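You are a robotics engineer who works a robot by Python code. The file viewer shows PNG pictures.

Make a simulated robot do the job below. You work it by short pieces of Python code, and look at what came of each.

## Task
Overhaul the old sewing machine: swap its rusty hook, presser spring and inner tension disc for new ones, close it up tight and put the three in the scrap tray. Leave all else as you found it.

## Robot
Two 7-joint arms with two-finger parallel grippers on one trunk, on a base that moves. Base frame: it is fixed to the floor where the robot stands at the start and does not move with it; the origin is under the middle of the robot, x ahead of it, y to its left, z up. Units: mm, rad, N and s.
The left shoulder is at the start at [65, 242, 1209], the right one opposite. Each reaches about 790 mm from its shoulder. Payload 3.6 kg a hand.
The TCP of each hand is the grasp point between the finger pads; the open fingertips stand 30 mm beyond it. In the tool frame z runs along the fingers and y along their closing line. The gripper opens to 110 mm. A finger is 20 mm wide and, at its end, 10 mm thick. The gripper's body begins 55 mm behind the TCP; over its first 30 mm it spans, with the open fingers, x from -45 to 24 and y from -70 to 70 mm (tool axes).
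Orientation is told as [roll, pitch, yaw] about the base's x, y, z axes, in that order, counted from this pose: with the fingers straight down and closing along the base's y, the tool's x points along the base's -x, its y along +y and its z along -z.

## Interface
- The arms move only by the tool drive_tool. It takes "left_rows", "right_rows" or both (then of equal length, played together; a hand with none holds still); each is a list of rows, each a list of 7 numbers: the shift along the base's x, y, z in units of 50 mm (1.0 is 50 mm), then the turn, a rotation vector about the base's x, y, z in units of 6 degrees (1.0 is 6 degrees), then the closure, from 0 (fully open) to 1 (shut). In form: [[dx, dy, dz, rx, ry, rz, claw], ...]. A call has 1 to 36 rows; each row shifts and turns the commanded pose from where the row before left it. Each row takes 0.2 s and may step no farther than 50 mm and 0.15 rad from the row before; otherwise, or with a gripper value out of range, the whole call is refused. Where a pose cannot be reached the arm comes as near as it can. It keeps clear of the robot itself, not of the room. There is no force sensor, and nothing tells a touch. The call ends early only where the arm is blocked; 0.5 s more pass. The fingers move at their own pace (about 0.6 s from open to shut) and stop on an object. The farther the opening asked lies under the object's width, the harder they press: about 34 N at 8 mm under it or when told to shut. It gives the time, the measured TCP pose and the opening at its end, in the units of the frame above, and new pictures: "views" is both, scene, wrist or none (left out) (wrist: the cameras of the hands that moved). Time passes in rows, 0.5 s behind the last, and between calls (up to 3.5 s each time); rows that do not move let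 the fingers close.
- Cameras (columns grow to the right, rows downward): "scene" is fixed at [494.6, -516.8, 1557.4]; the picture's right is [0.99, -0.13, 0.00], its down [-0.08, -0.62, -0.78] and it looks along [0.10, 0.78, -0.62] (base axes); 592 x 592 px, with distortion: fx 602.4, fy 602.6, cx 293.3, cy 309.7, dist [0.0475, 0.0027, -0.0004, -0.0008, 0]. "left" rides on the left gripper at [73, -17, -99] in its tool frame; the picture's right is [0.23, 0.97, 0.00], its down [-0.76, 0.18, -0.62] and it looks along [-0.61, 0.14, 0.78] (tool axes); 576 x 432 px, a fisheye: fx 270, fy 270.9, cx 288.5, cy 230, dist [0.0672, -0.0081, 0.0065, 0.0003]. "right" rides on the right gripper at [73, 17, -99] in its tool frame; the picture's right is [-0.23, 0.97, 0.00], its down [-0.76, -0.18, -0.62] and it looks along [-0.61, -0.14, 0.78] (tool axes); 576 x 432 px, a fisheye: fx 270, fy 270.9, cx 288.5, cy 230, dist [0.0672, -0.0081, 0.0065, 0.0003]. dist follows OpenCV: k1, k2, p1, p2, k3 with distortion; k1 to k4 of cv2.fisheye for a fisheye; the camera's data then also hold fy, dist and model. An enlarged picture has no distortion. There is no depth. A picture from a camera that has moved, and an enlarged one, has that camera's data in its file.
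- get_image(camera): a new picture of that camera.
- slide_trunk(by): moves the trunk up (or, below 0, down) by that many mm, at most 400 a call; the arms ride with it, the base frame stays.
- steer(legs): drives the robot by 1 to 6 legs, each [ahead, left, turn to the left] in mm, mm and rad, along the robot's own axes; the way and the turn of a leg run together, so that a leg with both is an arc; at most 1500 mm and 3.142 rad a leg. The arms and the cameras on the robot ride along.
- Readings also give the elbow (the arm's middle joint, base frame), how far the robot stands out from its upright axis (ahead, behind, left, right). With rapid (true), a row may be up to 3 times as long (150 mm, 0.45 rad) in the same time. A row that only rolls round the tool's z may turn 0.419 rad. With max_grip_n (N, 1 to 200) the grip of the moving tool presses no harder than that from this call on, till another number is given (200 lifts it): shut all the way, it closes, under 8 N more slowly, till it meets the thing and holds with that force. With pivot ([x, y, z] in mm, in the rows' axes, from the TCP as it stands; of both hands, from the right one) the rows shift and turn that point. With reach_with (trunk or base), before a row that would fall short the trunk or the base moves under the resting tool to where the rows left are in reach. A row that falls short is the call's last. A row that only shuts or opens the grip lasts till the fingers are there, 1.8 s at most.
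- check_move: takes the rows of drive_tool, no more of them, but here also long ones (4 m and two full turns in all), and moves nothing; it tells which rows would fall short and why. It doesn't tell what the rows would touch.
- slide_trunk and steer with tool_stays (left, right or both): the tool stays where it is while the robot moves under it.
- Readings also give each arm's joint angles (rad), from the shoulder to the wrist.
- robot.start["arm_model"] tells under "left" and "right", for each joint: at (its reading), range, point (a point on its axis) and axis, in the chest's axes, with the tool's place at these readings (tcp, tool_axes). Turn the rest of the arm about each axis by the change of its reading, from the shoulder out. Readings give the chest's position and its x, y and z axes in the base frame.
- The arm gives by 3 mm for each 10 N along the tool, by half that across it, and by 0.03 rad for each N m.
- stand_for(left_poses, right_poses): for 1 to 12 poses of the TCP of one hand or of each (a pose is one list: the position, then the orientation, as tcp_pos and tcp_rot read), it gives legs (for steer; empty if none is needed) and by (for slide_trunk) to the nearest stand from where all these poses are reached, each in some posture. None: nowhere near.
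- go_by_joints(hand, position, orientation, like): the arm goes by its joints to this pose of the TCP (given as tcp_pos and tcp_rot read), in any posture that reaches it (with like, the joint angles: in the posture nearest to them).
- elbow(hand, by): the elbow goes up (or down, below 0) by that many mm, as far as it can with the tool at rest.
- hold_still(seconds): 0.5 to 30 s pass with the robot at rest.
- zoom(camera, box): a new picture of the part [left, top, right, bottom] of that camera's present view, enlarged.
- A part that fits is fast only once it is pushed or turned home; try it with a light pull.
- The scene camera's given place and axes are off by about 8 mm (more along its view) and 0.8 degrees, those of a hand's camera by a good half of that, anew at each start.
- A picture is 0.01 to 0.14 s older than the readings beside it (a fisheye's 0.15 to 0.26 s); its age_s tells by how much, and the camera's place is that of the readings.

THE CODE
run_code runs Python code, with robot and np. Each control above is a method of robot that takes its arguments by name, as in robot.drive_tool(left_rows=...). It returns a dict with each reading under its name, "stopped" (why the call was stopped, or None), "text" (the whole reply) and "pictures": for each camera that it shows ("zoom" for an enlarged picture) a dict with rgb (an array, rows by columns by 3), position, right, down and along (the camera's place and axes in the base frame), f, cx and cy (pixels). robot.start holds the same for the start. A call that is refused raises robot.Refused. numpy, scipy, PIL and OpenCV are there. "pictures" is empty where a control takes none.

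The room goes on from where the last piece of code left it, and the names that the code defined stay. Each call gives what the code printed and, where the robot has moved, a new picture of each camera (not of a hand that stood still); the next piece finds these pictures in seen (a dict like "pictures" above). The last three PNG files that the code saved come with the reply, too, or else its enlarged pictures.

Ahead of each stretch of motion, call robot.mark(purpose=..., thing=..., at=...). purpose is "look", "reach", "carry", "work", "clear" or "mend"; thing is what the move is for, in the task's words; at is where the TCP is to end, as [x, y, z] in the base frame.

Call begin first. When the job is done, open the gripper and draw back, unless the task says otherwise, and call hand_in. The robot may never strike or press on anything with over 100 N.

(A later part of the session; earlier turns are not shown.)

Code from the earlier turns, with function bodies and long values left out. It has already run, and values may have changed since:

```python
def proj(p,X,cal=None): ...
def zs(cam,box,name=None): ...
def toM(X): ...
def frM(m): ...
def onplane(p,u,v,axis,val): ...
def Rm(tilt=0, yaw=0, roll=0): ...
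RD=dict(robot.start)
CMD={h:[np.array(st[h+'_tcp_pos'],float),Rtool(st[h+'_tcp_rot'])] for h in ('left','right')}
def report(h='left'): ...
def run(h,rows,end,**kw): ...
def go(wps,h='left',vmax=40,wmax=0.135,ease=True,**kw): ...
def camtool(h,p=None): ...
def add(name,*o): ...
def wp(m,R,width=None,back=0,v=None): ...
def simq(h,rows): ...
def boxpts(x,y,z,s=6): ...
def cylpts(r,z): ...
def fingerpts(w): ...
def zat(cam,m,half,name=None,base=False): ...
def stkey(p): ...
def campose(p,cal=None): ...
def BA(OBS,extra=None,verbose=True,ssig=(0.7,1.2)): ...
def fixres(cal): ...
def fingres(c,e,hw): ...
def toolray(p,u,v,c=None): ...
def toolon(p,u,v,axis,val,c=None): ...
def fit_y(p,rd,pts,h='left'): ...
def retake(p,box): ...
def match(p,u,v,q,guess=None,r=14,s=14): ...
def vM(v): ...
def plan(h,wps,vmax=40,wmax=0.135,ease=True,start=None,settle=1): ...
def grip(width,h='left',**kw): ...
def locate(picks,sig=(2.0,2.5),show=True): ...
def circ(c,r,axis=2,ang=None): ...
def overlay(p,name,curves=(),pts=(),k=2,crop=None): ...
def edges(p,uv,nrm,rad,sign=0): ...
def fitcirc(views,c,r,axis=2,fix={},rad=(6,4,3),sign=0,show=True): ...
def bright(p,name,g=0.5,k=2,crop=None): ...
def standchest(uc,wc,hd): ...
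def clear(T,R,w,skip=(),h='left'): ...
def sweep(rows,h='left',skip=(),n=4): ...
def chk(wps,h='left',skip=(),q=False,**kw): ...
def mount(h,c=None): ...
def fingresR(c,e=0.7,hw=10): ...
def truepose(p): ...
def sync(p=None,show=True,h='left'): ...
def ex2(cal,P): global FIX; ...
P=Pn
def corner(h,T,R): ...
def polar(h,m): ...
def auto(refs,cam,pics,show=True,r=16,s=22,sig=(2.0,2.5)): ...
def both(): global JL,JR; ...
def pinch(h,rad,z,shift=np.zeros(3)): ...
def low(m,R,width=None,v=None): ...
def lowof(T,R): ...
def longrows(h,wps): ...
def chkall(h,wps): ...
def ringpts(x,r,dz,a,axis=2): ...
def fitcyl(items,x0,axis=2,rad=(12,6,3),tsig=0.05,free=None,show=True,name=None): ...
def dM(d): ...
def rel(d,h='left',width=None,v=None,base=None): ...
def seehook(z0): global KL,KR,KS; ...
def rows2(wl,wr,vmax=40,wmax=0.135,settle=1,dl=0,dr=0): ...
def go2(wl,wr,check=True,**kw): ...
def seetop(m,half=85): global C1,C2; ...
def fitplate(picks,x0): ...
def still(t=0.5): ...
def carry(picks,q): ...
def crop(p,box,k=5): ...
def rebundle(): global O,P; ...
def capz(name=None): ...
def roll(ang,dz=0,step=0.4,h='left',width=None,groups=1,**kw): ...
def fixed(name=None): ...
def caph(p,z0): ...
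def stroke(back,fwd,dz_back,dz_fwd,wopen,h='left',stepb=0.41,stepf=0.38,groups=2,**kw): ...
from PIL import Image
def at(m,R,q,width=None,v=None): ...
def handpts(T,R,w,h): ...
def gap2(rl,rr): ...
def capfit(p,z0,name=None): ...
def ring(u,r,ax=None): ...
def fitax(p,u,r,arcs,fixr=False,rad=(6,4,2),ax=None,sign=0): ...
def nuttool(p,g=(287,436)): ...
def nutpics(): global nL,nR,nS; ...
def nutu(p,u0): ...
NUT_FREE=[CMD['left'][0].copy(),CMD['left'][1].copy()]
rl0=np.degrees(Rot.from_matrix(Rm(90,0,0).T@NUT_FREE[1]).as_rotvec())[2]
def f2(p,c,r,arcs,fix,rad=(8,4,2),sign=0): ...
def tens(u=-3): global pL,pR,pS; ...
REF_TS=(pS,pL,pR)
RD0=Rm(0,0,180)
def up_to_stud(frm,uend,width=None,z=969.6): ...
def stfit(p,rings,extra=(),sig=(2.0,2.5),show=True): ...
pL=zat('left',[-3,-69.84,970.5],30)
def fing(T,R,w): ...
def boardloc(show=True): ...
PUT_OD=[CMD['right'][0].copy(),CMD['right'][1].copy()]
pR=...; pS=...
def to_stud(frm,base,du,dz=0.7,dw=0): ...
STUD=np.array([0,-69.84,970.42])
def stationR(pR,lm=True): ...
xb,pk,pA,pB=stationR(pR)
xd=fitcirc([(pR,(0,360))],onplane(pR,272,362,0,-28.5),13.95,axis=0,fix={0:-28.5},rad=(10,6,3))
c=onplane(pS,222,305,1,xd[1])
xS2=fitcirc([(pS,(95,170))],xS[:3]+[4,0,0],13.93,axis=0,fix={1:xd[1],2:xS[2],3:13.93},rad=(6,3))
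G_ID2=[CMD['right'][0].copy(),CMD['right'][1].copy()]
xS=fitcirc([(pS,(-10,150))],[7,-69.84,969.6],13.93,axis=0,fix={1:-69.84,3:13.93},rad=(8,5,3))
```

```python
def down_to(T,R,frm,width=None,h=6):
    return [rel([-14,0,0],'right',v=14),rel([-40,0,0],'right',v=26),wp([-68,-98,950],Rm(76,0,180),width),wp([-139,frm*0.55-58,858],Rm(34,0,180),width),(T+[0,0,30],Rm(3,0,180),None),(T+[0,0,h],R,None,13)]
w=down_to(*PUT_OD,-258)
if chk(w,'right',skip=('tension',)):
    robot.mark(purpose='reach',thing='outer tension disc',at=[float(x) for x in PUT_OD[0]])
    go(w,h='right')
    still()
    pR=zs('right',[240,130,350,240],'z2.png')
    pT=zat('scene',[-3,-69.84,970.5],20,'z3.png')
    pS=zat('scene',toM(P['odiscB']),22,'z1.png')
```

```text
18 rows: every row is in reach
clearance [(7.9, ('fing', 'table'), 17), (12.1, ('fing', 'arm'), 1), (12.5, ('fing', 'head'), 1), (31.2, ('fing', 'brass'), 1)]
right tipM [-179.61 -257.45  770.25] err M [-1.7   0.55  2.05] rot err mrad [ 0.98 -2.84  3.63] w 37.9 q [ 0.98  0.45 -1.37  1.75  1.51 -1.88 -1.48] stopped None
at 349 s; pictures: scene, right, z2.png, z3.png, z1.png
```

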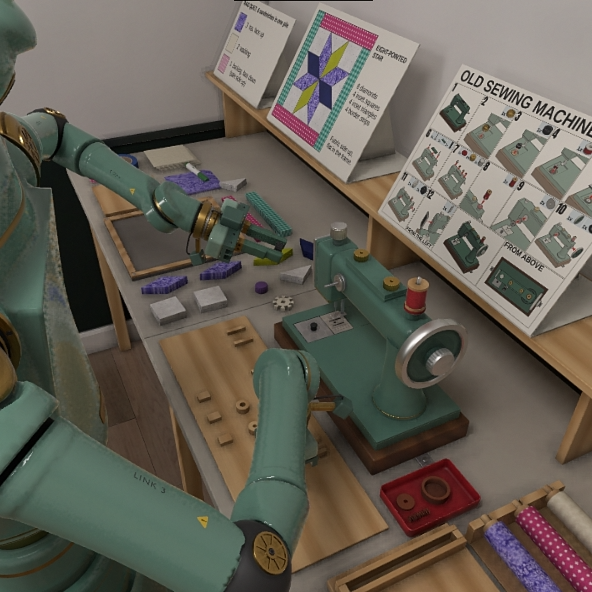

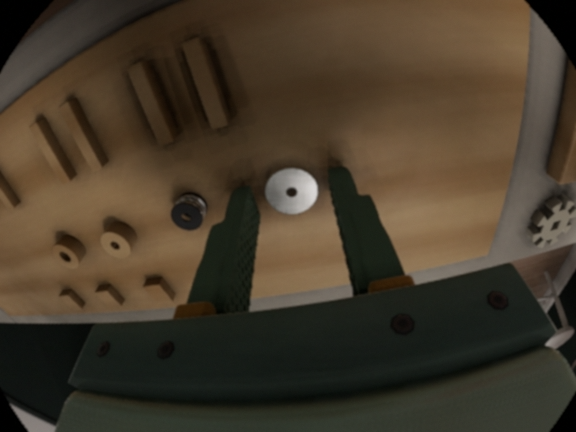

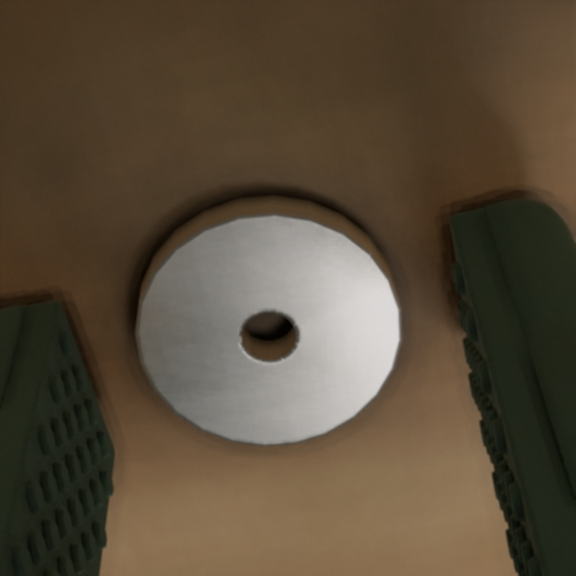

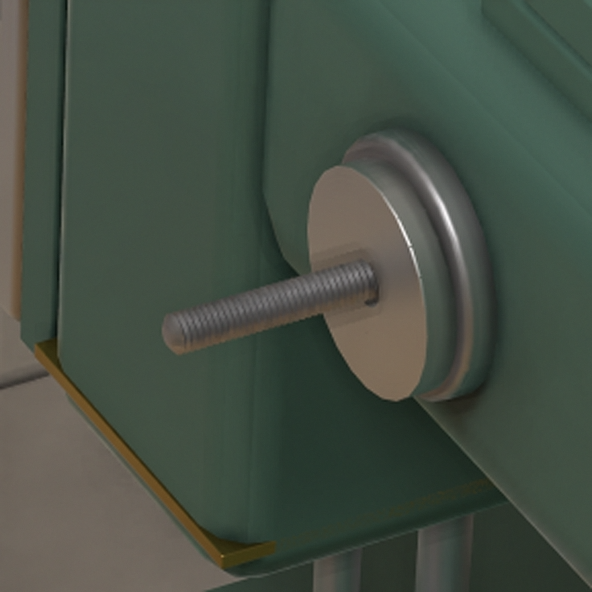

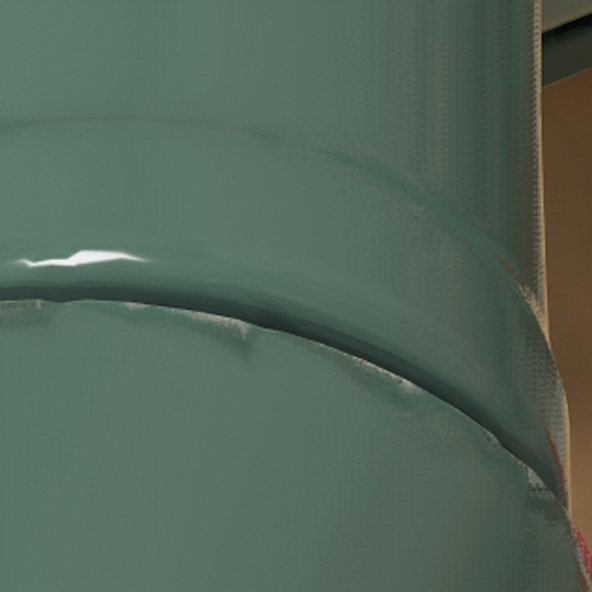

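```python
xo=fitcirc([(pR,(0,360))],toM(P['odiscB']),13.95,fix={2:767.65},rad=(25,16,8,4,2))
sR=zat('right',toM(P['tspring']),30);xs=fitcirc([(sR,(0,360))],toM(P['tspring']),9.2,fix={2:775.6},rad=(25,16,8,4,2))
ex=boardloc()+[(pR,'odiscB',*proj(pR,frM(xo[:3]))),(sR,'tspring',*proj(sR,frM(xs[:3])))]
T,R=locate(ex);d=toM(P['odiscB'])*[1,1,0]+[0,0,764.3]-toM(T+30*R[:,2]);print(d)
assert -8<d[2]<-5 and np.abs(d[:2]).max()<2.5
go([rel(d,'right',v=4)],h='right',ease=False)
grip(0,'right',max_grip_n=18)
a=zs('right',[250,135,340,235])
w=[rel([0,0,18],'right',v=12)]+to_stud(-258,G_ID2,-36.5,0.0,0.0)
robot.mark(purpose='carry',thing='outer tension disc',at=[float(x) for x in G_ID2[0]+dM([-4,0,0])])
if 26<RD['right_width']<28 and chk(w,'right',skip=('tension',)):
    go(w,h='right')
    still()
    tens(-20)
```

```text
centre [-180.13 -256.68  767.65] dia 27.57 rms 0.28
centre [-176.95 -198.26  775.6 ] dia 18.45 rms 0.41
centre [-184.91  -82.63  775.5 ] dia 24.13 rms 0.4
centre [-184.9 -138.2  775.5] dia 22.09 rms 0.47
station [ 0.58 -0.4   1.1   0.06 -0.7   1.02] res [ 0.1 -0.3 -0.8  0.1 -0.6 -0.1  1.6  0.3]
right cam-based tip [-178.96 -257.76  770.51] minus cmd [-1.12  0.29  2.31] rot [-1.95 -5.49  2.45]
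[-0.93  0.68 -6.21]
right tipM [-179.67 -257.39  764.55] err M [-0.83 -0.01  2.56] rot err mrad [-0.91 -3.49  3.62] w 37.9 q [ 0.96  0.44 -1.38  1.74  1.49 -1.86 -1.49] stopped None
right tipM [-180.58 -256.5   765.15] err M [-1.7   0.82  3.16] rot err mrad [ 0.65 -1.89  3.63] w 27.2 q [ 0.96  0.44 -1.38  1.74  1.49 -1.86 -1.49] stopped None
17 rows: every row is in reach
clearance [(7.5, ('fing', 'table'), 1), (42.0, ('fing', 'arm'), 16), (46.8, ('fing', 'head'), 16), (57.0, ('fing', 'brass'), 16)]
right tipM [-25.93 -69.65 971.43] err M [-0.93  0.36  2.4 ] rot err mrad [ 3.32  1.83 -2.56] w 27.1 q [ 1.13 -0.07 -1.79  1.55  0.03 -1.88 -0.81] stopped None
at 355 s; pictures: scene, right, z1.png, z2.png, z3.png
```

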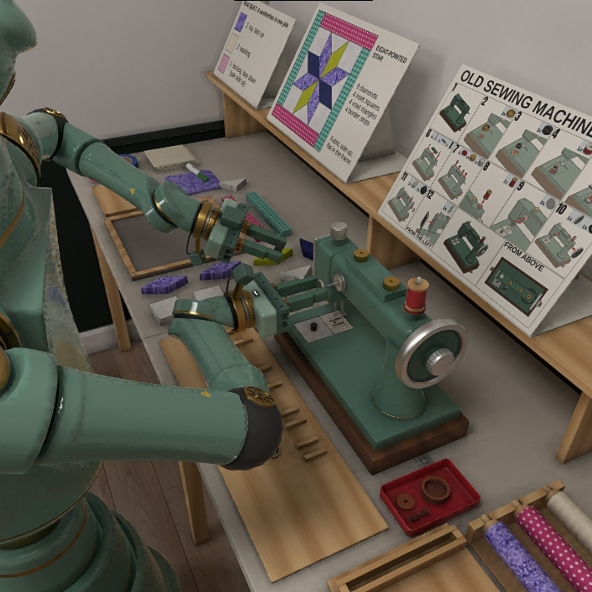

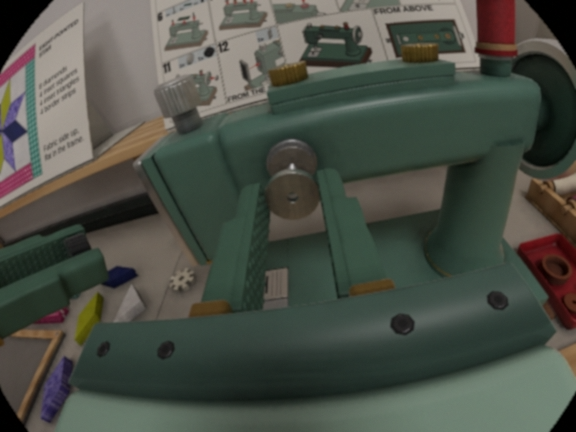

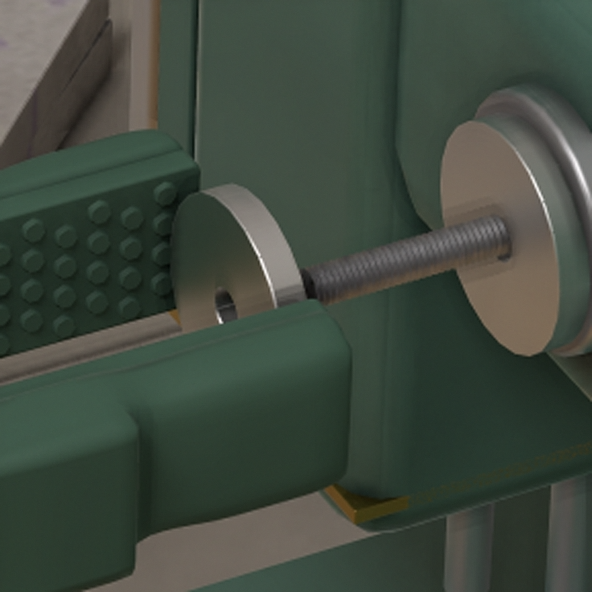

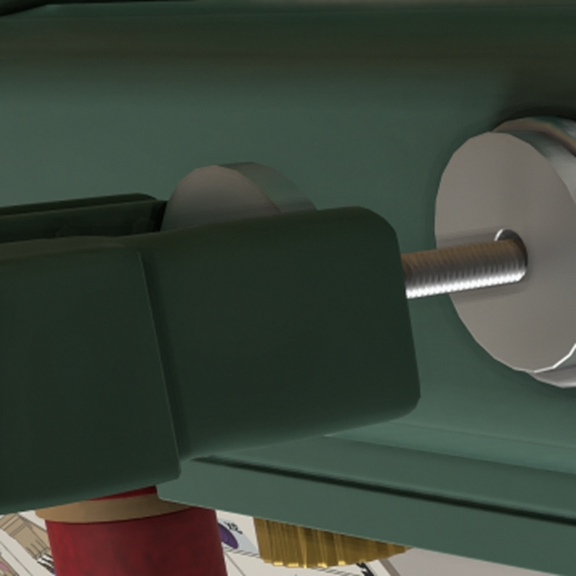

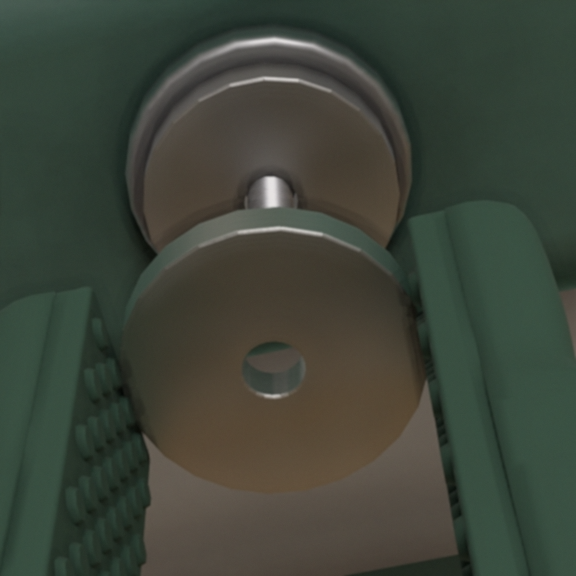

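```python
xb=fitcirc([(pR,(-20,200))],onplane(pR,272,195,0,6.8),13.95,axis=0,fix={0:6.8},rad=(10,6,3))
xd=fitcirc([(pR,(0,360))],onplane(pR,274,369,0,-29),13.95,axis=0,fix={0:-29},rad=(10,6,3))
wd=-69.84+xd[1]-xb[1];print('w',wd)
xS=fitcirc([(pS,(-10,170))],onplane(pS,224,309,1,wd),13.93,axis=0,fix={1:wd,3:13.93},rad=(10,6,3))
dw,dz=-69.84-wd,970.55-xS[2];print(dw,dz)
assert abs(dw)<1 and abs(dz)<1
u0=xS[0]
go([rel([3.5,dw,dz],'right',v=3.5),rel([13,dw,dz],'right',v=3.5)],h='right',ease=False)
tens(-12)
xS=fitcirc([(pS,(-10,170))],[u0+13,-69.9,970.3],13.93,axis=0,fix={1:-69.9,3:13.93},rad=(10,6,3))
if abs(xS[0]-u0-13)<0.7:
    d=2.9-xS[0]+0.6
    go([rel([d-5,0,0.1],'right',v=9),rel([d,0,0.1],'right',v=3)],h='right',ease=False)
    G_OD2=[CMD['right'][0].copy(),CMD['right'][1].copy()]
    robot.mark(purpose='clear',thing='outer tension disc',at=[float(x) for x in CMD['right'][0]+dM([-40,0,0])])
    grip(38,'right',max_grip_n=200)
    tens(-3)
    xS=fitcirc([(pS,(-10,150))],[3,-69.84,969.6],13.93,axis=0,fix={1:-69.84,3:13.93},rad=(8,5,3))
```

```text
centre [  6.8  -68.86 971.66] dia 27.8 rms 0.38
centre [-29.   -68.77 973.04] dia 27.36 rms 0.46
w -69.7463569689325
centre [-28.63 -69.75 970.37] dia 27.86 rms 0.26
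-0.09364303106750071 0.18204855329645397
right tipM [-12.39 -69.05 972.28] err M [-0.39  1.09  3.12] rot err mrad [ 1.88  3.3  -3.56] w 27.1 q [ 1.15 -0.07 -1.79  1.5   0.03 -1.83 -0.81] stopped None
centre [-15.74 -69.9  970.44] dia 27.86 rms 0.24
right tipM [  4.24 -69.58 973.13] err M [-3.    0.56  3.92] rot err mrad [ 2.62  5.17 -3.56] w 27.2 q [ 1.2  -0.1  -1.81  1.44  0.05 -1.78 -0.79] stopped None
right tipM [  7.02 -70.4  971.61] err M [-0.22 -0.29  2.42] rot err mrad [ 1.83  5.5  -2.56] w 37.8 q [ 1.2  -0.1  -1.81  1.43  0.05 -1.77 -0.79] stopped None
centre [  2.78 -69.84 969.56] dia 27.86 rms 0.25
at 357 s; pictures: scene, right, z1.png, z2.png, z3.png
```

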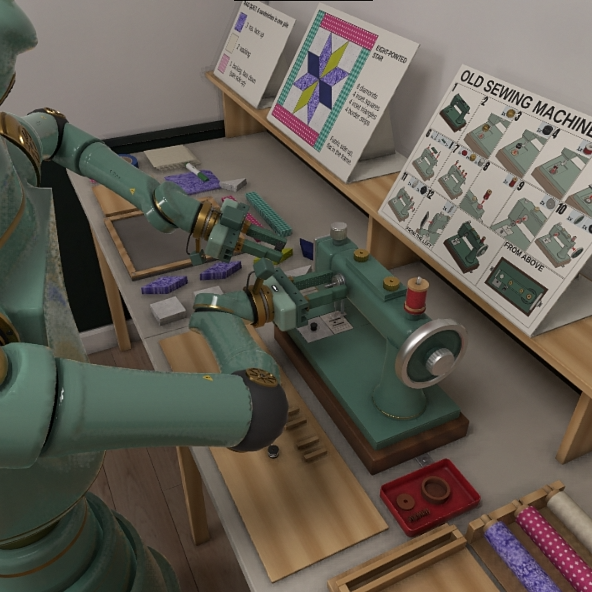

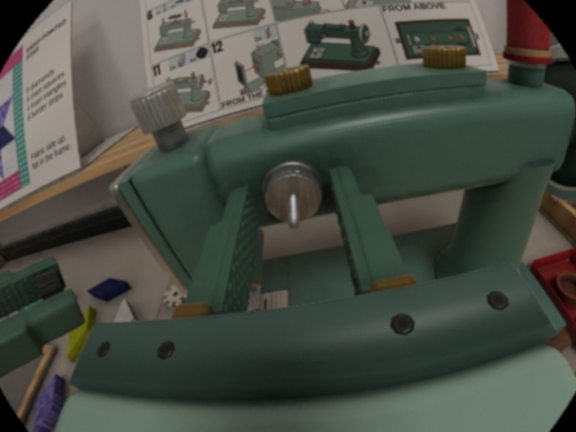

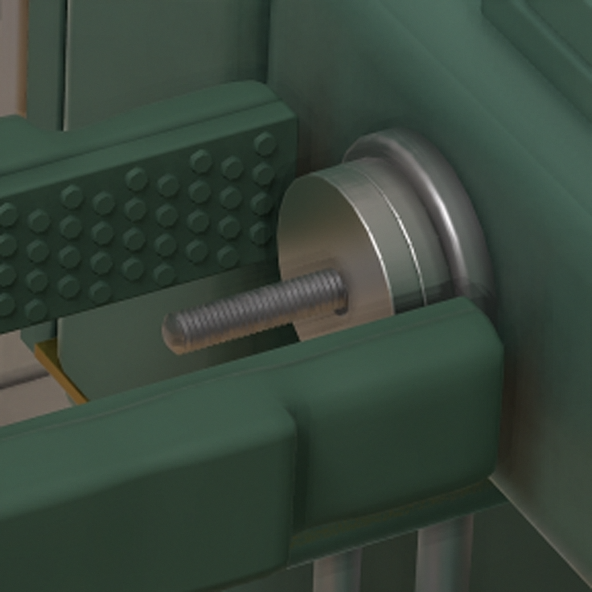

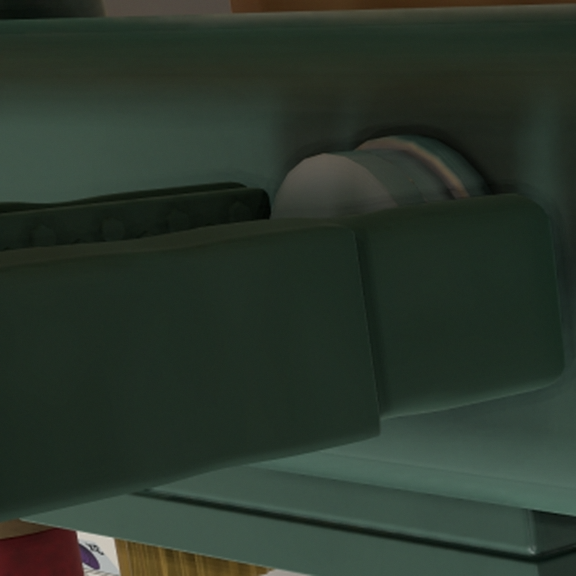

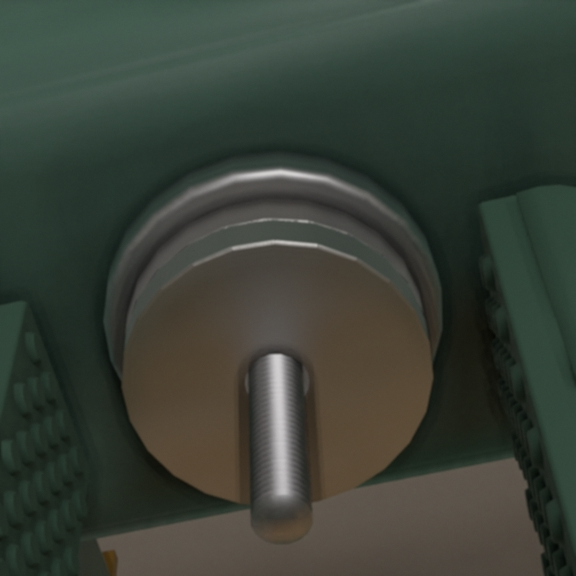

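```python
a=zat('scene',toM(P['tspring']),12);xs=fitcirc([(a,(0,360))],toM(P['tspring']),9.2,fix={2:775.6},rad=(16,8,4,2));P['tspring']=frM(xs[:3])
OFF=np.array([-1.1,0.3,2.3])
Tg,Rg=wp(xs[:3]*[1,1,0]+[0,0,765.0]-OFF,RD0)[:2]
w=down_to(Tg,Rg,-200,32,h=13);w[-2]=(Tg+[0,0,36],Rm(3,0,180),None)
if chk(w,'right',skip=('tension',)):
    robot.mark(purpose='reach',thing='tension spring',at=[float(x) for x in Tg])
    go(w,h='right')
    still()
    pR=zs('right',[240,130,350,240],'z2.png')
    pT=zat('scene',[-3,-69.84,970.5],20,'z3.png')
    xs=fitcirc([(pR,(0,360))],toM(P['tspring']),9.2,fix={2:775.6},rad=(25,16,8,4,2))
    overlay(pR,'z2.png',[circ(xs[:3],xs[3])],k=1)
    ex=boardloc()+[(pR,'tspring',*proj(pR,frM(xs[:3])))]
    T,R=locate(ex)
```

```text
centre [-176.82 -199.59  775.6 ] dia 18.71 rms 0.64
18 rows: every row is in reach
clearance [(15.1, ('fing', 'head'), 1), (15.4, ('fing', 'table'), 17), (16.3, ('fing', 'arm'), 1), (34.3, ('fing', 'brass'), 1)]
right tipM [-177.78 -200.48  779.95] err M [-2.02 -0.5   4.25] rot err mrad [-3.16 -0.04  5.63] w 31.9 q [ 0.95  0.27 -1.33  1.68  1.52 -2.   -1.36] stopped None
centre [-177.17 -198.56  775.6 ] dia 18.74 rms 0.57
centre [-185.35  -82.31  775.5 ] dia 24.34 rms 0.25
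centre [-185.38 -138.19  775.5 ] dia 22.27 rms 0.31
station [ 0.71 -0.75  1.2   0.58  0.54  2.21] res [ 0.4 -0.4 -1.  -0.3  0.6  0.7]
right cam-based tip [-176.39 -199.28  778.42] minus cmd [-0.64  0.79  2.71] rot [-6.21  0.84  3.45]
at 362 s; pictures: scene, right, z3.png, z2.png
```

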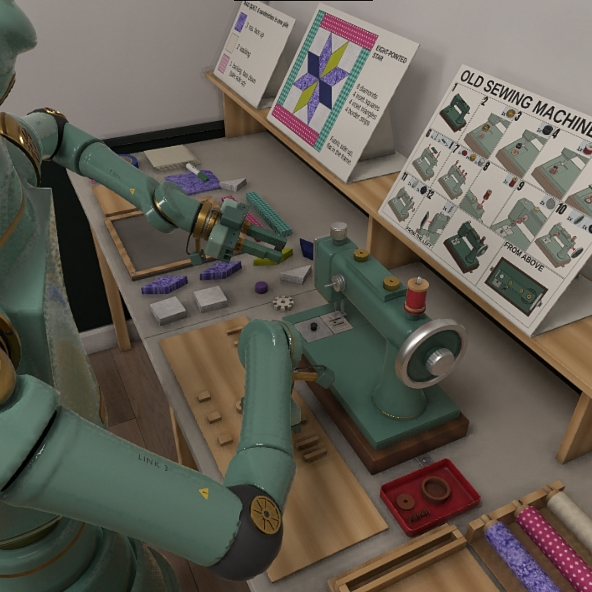

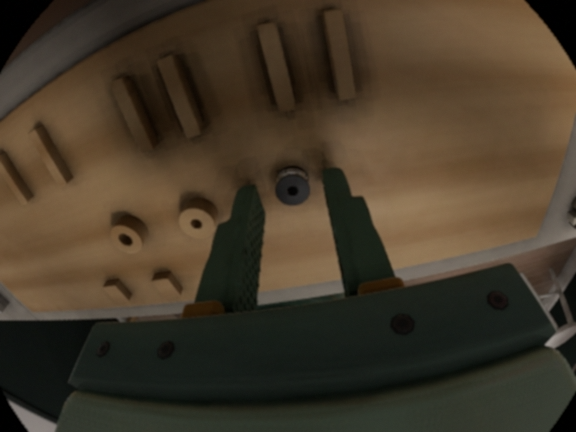

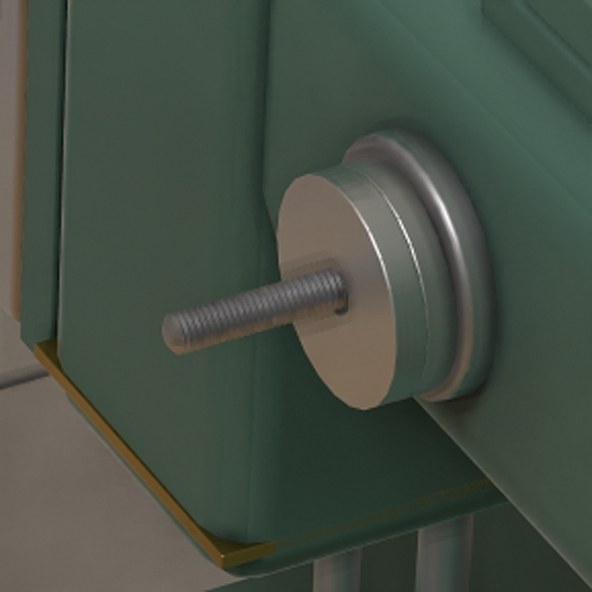

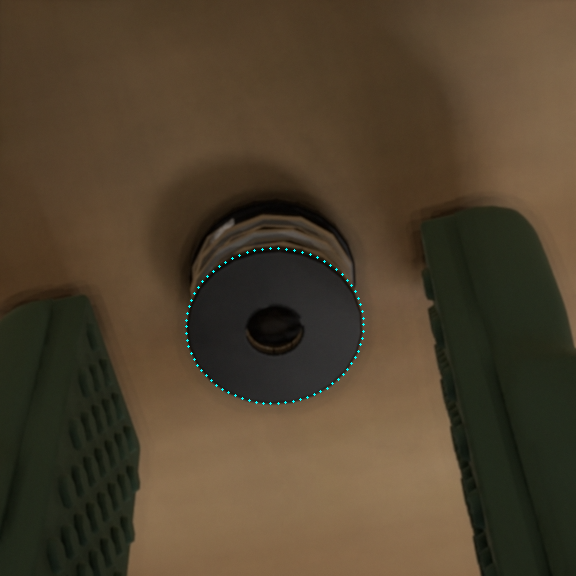

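```python
d=np.array([-176.6,-199.6,765.0])-toM(T+30*R[:,2]);print(d)
go([rel(d,'right',v=7)],h='right',ease=False)
grip(0,'right',max_grip_n=15)
a=zs('right',[250,135,340,235])
base=[G_OD2[0]+dM([0,0,0]),G_OD2[1]]
w=[rel([0,0,20],'right',v=12)]+to_stud(-200,base,-32.8,0.0,0.0)
robot.mark(purpose='carry',thing='tension spring',at=[float(x) for x in G_OD2[0]+dM([-5,0,0])])
if 17<RD['right_width']<19.5 and chk(w,'right',skip=('tension',)):
    go(w,h='right')
    still()
    tens(-24)
    Image.fromarray(np.hstack([pR['rgb'],REF_TS[2]['rgb']])).save('z3.png')
```

```text
[ -0.21  -0.32 -13.42]
right tipM [-176.47 -199.48  764.25] err M [-0.51  0.85  1.97] rot err mrad [-4.11 -0.37  5.63] w 31.9 q [ 0.92  0.27 -1.34  1.65  1.47 -1.97 -1.41] stopped None
right tipM [-176.59 -198.88  764.35] err M [-0.63  1.42  2.07] rot err mrad [-3.16 -0.04  5.63] w 17.5 q [ 0.92  0.26 -1.34  1.64  1.47 -1.97 -1.4 ] stopped None
17 rows: every row is in reach
clearance [(7.9, ('fing', 'table'), 1), (42.6, ('fing', 'arm'), 16), (47.3, ('fing', 'head'), 16), (57.4, ('fing', 'brass'), 16)]
right tipM [-25.43 -70.35 971.6 ] err M [ 0.13 -0.24  2.32] rot err mrad [ 0.18  1.79 -2.56] w 17.5 q [ 1.13 -0.07 -1.79  1.54  0.02 -1.87 -0.81] stopped None
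at 368 s; pictures: scene, right, z1.png, z2.png, z3.png
```

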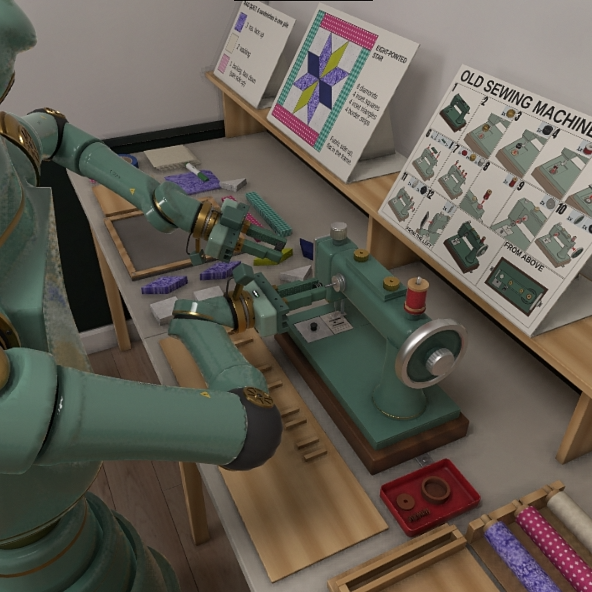

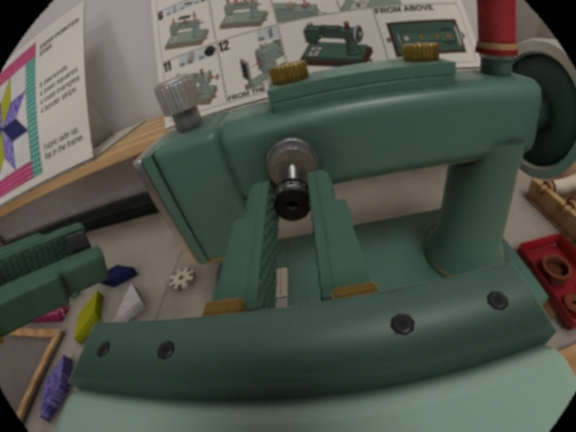

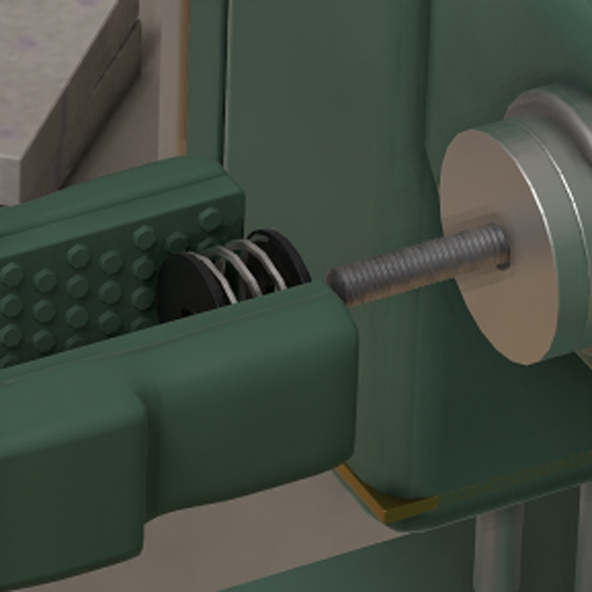

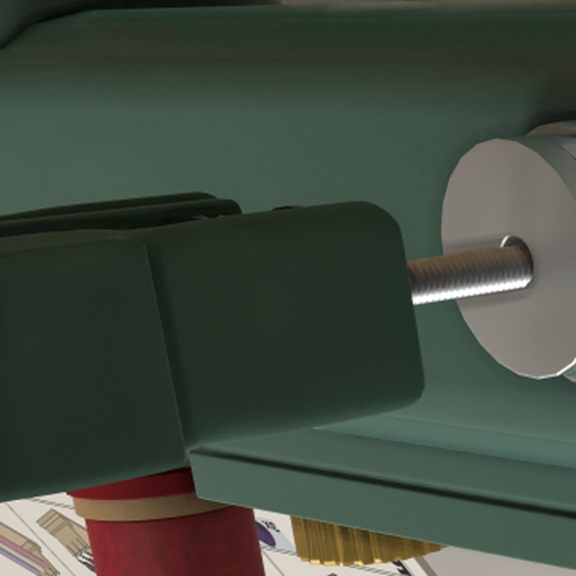

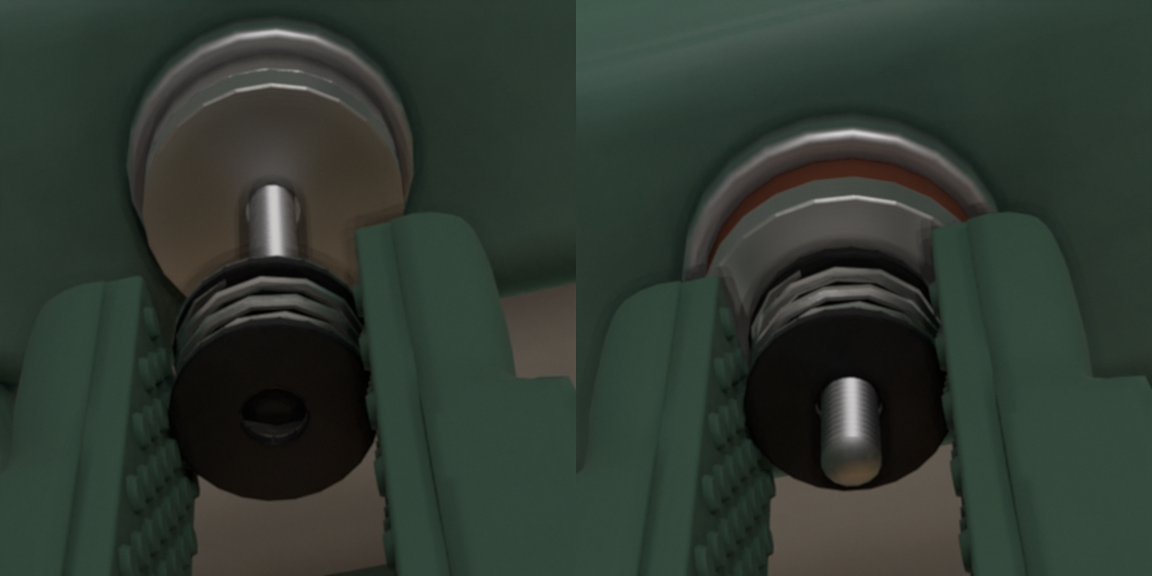

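```python
xb=fitcirc([(pR,(-20,200))],onplane(pR,273,205,0,2.8),13.95,axis=0,fix={0:2.8},rad=(10,6,3))
xd=fitcirc([(pR,(0,360))],onplane(pR,274,413,0,-36.5),9.1,axis=0,fix={0:-36.5},rad=(10,6,3))
wd=-69.84+xd[1]-xb[1];print('w',wd)
pS=zat('scene',[-28,-69.84,970.5],13)
c=onplane(pS,0,0,1,wd)
xS=fitcirc([(pS,(-10,120))],[-36.5,wd,969.8],9.1,axis=0,fix={1:wd,3:9.1},rad=(16,10,6,3))
xS2=fitcirc([(pS,(70,140))],xS[:3]+[12,0,0],9.1,axis=0,fix={1:wd,3:9.1},rad=(8,5,3))
overlay(pS,'z1.png',[circ(xS[:3],9.1,0),circ(xS[:3],3.25,0),circ(xS[:3]+[12,0,0],9.1,0),ring(-18,2.5,STUD)],k=2)
```

```text
centre [  2.8  -68.64 971.76] dia 27.87 rms 0.4
centre [-36.5  -68.09 972.35] dia 18.24 rms 0.46
w -69.2962384844888
centre [-36.34 -69.3  969.7 ] dia 18.2 rms 0.23
centre [-24.33 -69.3  969.41] dia 18.2 rms 0.12
at 368 s; pictures: z1.png
```

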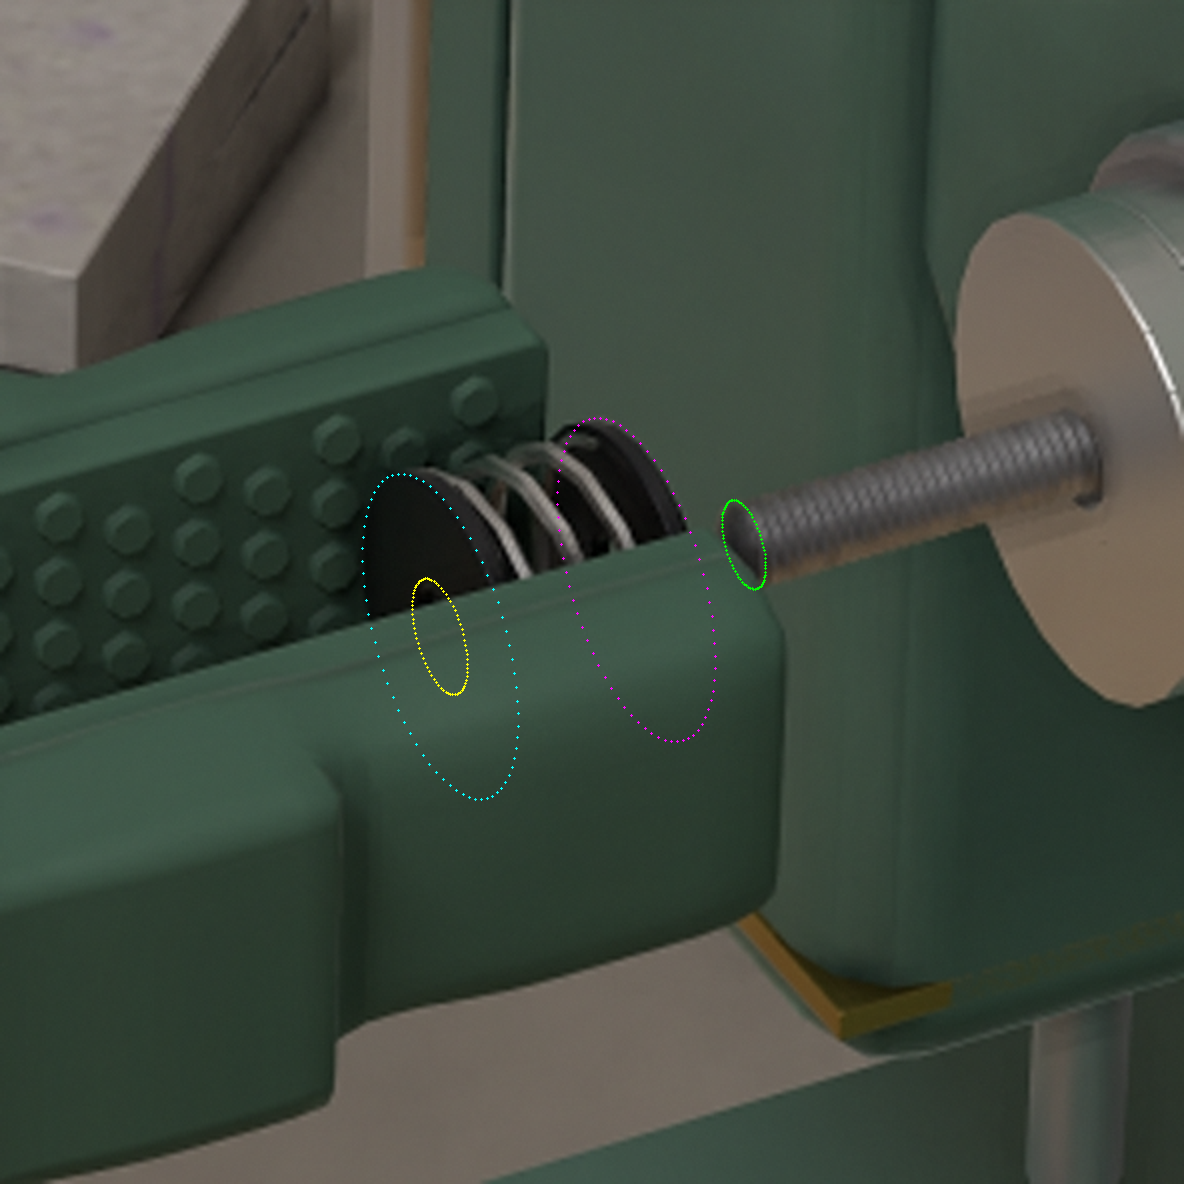

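```python
dw,dz=-0.35,0.85;u0=xS[0]
go([rel([3,dw,dz],'right',v=3),rel([19,dw,dz],'right',v=3.5)],h='right',ease=False)
tens(-12)
xS=fitcirc([(pS,(-10,120))],[u0+19,-69.84,970.3],9.1,axis=0,fix={1:-69.84,3:9.1},rad=(10,6,3))
if abs(xS[0]-u0-19)<0.8:
    d=-9.1-xS[0]+0.6
    go([rel([d,0,0],'right',v=3)],h='right',ease=False)
    robot.mark(purpose='clear',thing='tension spring',at=[float(x) for x in CMD['right'][0]+dM([-40,0,0])])
    grip(32,'right',max_grip_n=200)
    still()
    tens(-3)
    xS=fitcirc([(pS,(-10,150))],[-9,-69.84,969.6],9.1,axis=0,fix={1:-69.84,3:9.1},rad=(8,5,3))
```

```text
right tipM [ -8.19 -70.38 973.21] err M [-1.64  0.11  3.17] rot err mrad [-0.18  4.79 -3.37] w 17.5 q [ 1.16 -0.08 -1.78  1.49  0.02 -1.81 -0.81] stopped None
centre [-16.98 -69.84 970.93] dia 18.2 rms 0.35
right tipM [  1.18 -69.17 972.84] err M [-0.74  1.22  2.77] rot err mrad [-0.93  3.68 -0.37] w 17.5 q [ 1.18 -0.09 -1.8   1.45  0.04 -1.79 -0.8 ] stopped None
right tipM [  2.28 -69.37 972.54] err M [0.36 1.05 2.47] rot err mrad [-1.23  3.59 -1.37] w 31.4 q [ 1.18 -0.09 -1.8   1.45  0.04 -1.79 -0.8 ] stopped None
centre [ -9.38 -69.84 969.63] dia 18.2 rms 0.46
at 371 s; pictures: scene, right, z1.png, z2.png, z3.png
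```

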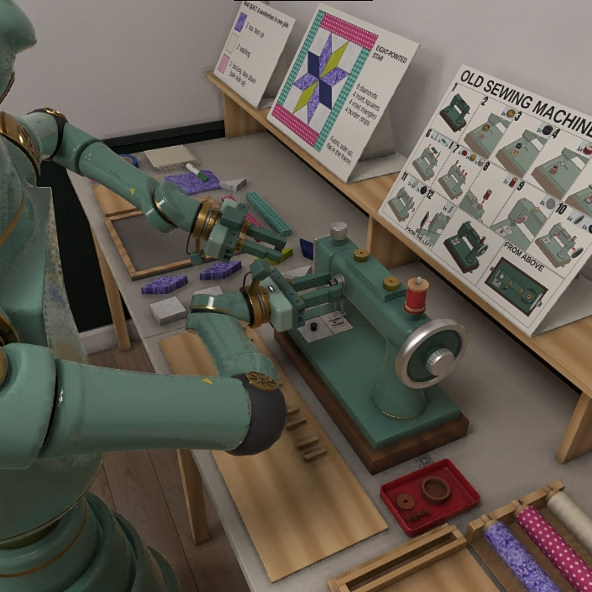

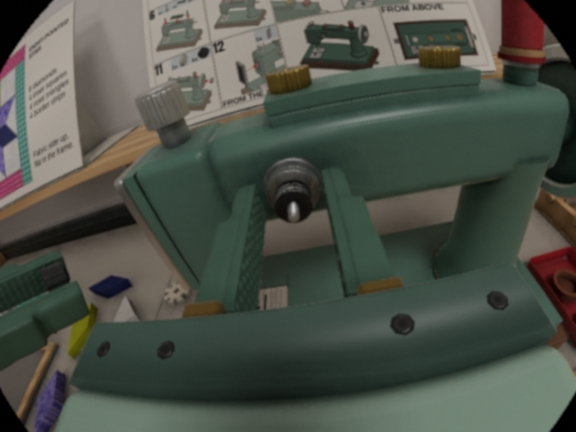

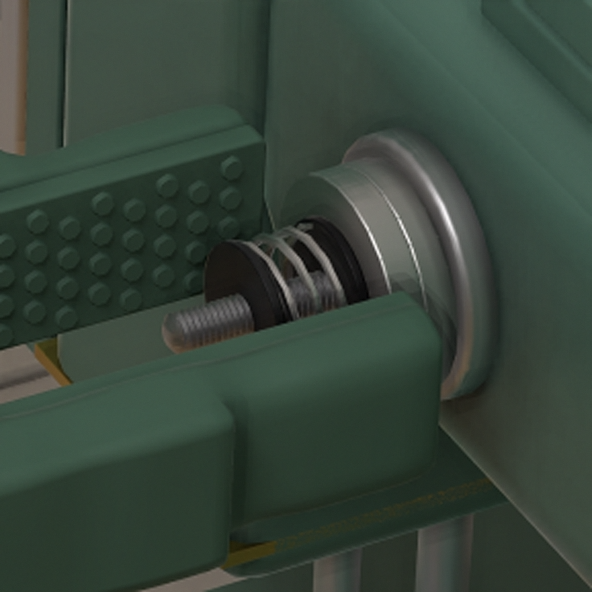

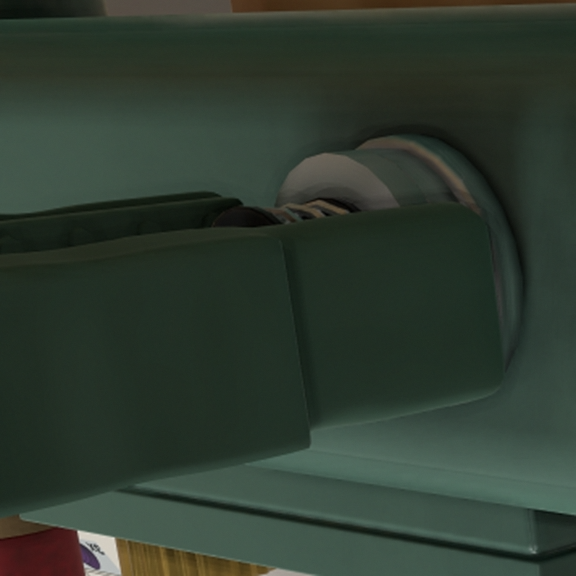

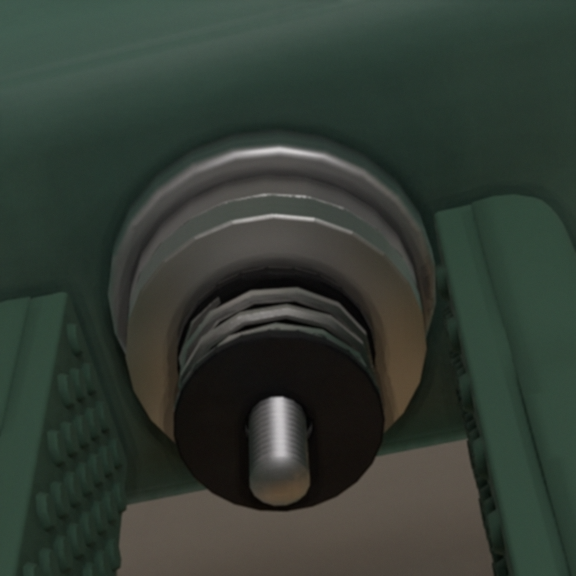

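```python
RP=Rm(68,34,180)
wr=[rel([-14,0,0],'right',v=14),rel([-40,0,0],'right',v=26),wp([-88,-160,980],Rm(80,18,180)),wp([-135,-300,985],RP,110)]
wl=[wp([-56,-15,970],Rm(82,-13,rl0)),(NUT_FREE[0]+dM([-28,0,0]),NUT_FREE[1],None,28),(NUT_FREE[0]+dM([-11,0,0]),NUT_FREE[1],None,10)]
chk(wr,'right',skip=('tension',));
rl,rr,el,er=rows2(wl,wr,dl=5);g=gap2(rl,rr);print(g);sweep(rl,'left',('tension',))
if g.min()>30:
    robot.mark(purpose='carry',thing='tension nut',at=[float(x) for x in NUT_FREE[0]])
    r=go2(wl,wr,dl=5)
    still()
    pS=zat('scene',[-25,-69.84,970.5],22,'z1.png');pL=zs('left',[250,130,350,230],'z2.png');pR=zat('right',[-20,-69.84,970.5],28,'z3.png')
```

```text
11 rows: every row is in reach
clearance [(21.3, ('fing', 'head'), 1), (21.8, ('fing', 'arm'), 1), (38.3, ('fing', 'brass'), 1), (46.5, ('fing', 'cap'), 1)]
[ 46.  46.  62. 102. 147. 141. 141. 140. 142. 129. 102. 102. 103. 103.]
clearance [(39.7, ('fing', 'arm'), 13), (43.6, ('fing', 'head'), 13), (53.7, ('fing', 'brass'), 13), (69.4, ('cam', 'spring'), 11)]
left tipM [-22.93 -69.96 972.07] err M [-0.23 -0.24  1.6 ] rot err mrad [6.47 1.64 3.96] w 25.5 q [ 0.34  0.33 -0.89  2.02 -0.66 -1.42  1.4 ] stopped None
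right tipM [-136.39 -299.39  990.07] err M [-1.42  0.61  5.01] rot err mrad [ 2.41 -0.42 -1.  ] w 109.6 q [ 1.77  1.09 -2.23  2.39 -0.21 -0.65 -1.22] stopped None
at 375 s; pictures: scene, right, left, z1.png, z2.png, z3.png
```

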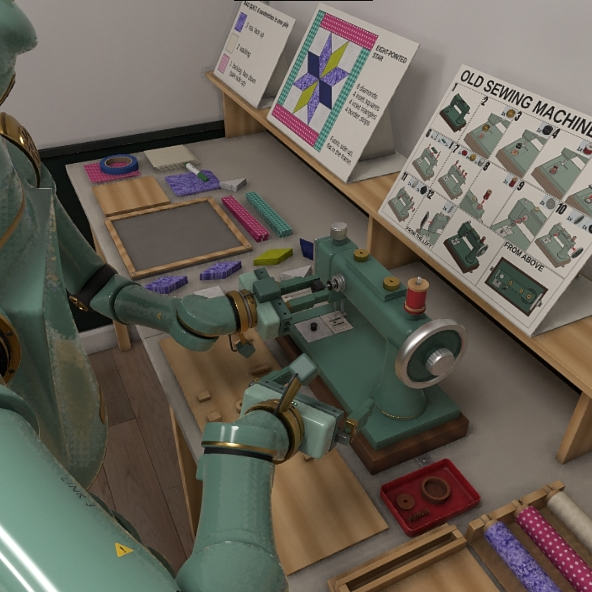

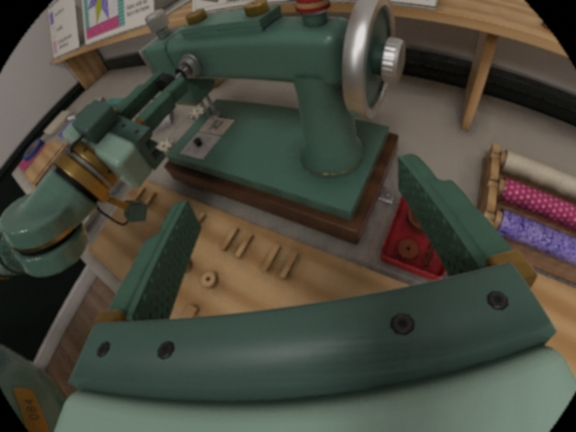

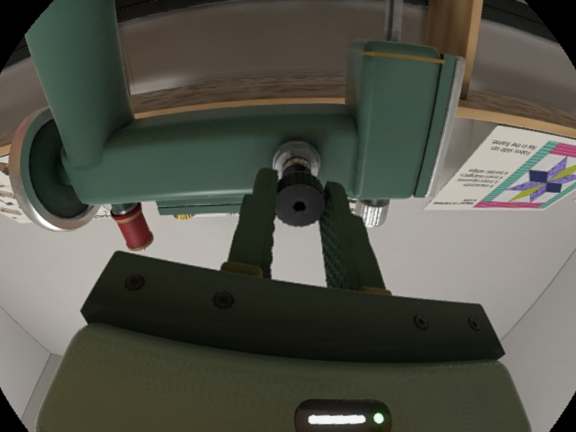

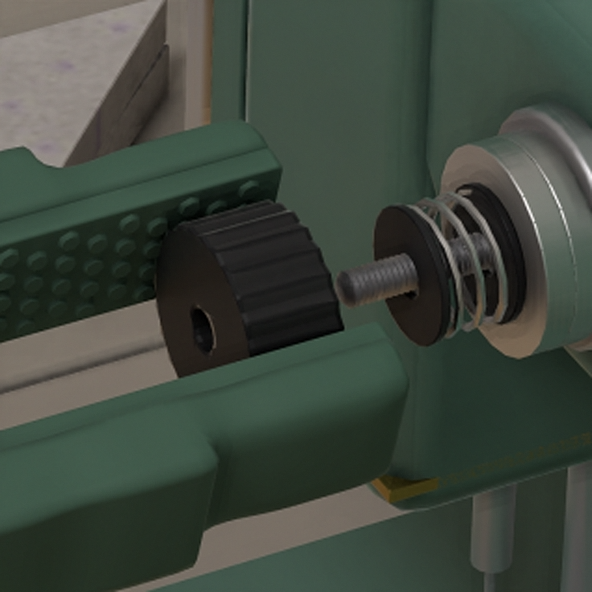

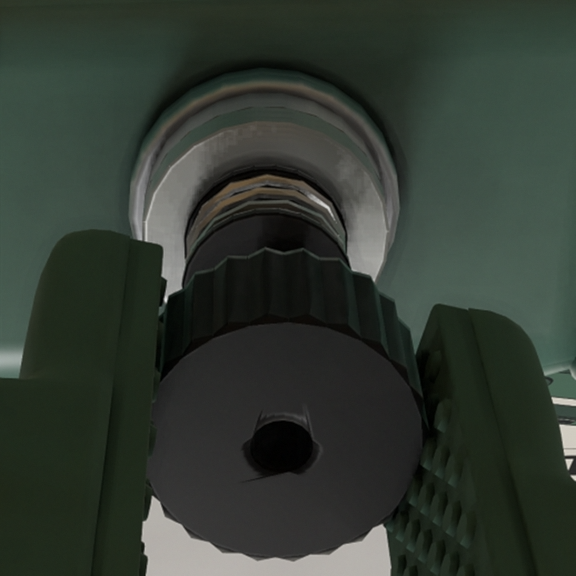

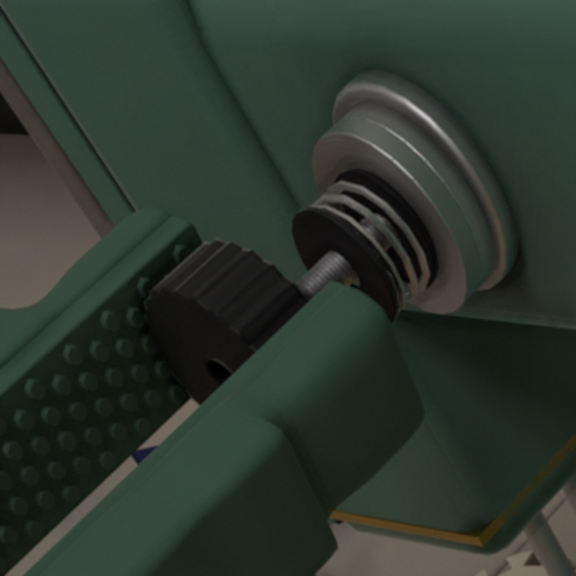

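```python
xb=fitcirc([(pL,(180,360))],onplane(pL,266,233,0,2.8),13.95,axis=0,fix={0:2.8},rad=(10,6,3))
xd=fitcirc([(pL,(0,360))],onplane(pL,285,440,0,-38),13.07,axis=0,fix={0:-38},rad=(10,6,3))
overlay(pL,'z2.png',[circ(xb[:3],xb[3],0),circ(xd[:3],xd[3],0)],k=1)
wd=-69.84+xd[1]-xb[1];print('w',wd)
xh=fitcirc([(pS,(0,360))],onplane(pS,204,330,1,wd),2.77,axis=0,fix={1:wd,3:2.77},rad=(6,4,2))
xS=fitcirc([(pS,(-20,170))],xh[:3],12.9,axis=0,fix={1:wd,3:12.9},rad=(6,4,2))
overlay(pS,'z1.png',[circ(xh[:3],12.9,0),circ(xh[:3],2.77,0),circ(xh[:3]+[13,0,0],13.2,0),ring(-18,2.5,STUD)],k=2)
```

```text
centre [  2.8  -69.09 970.28] dia 29.26 rms 0.47
centre [-38.   -69.63 969.81] dia 25.46 rms 0.37
w -70.38051088526788
centre [-38.84 -70.38 970.9 ] dia 5.54 rms 0.25
centre [-38.9  -70.38 971.7 ] dia 25.8 rms 0.8
at 375 s; pictures: z2.png, z1.png
```

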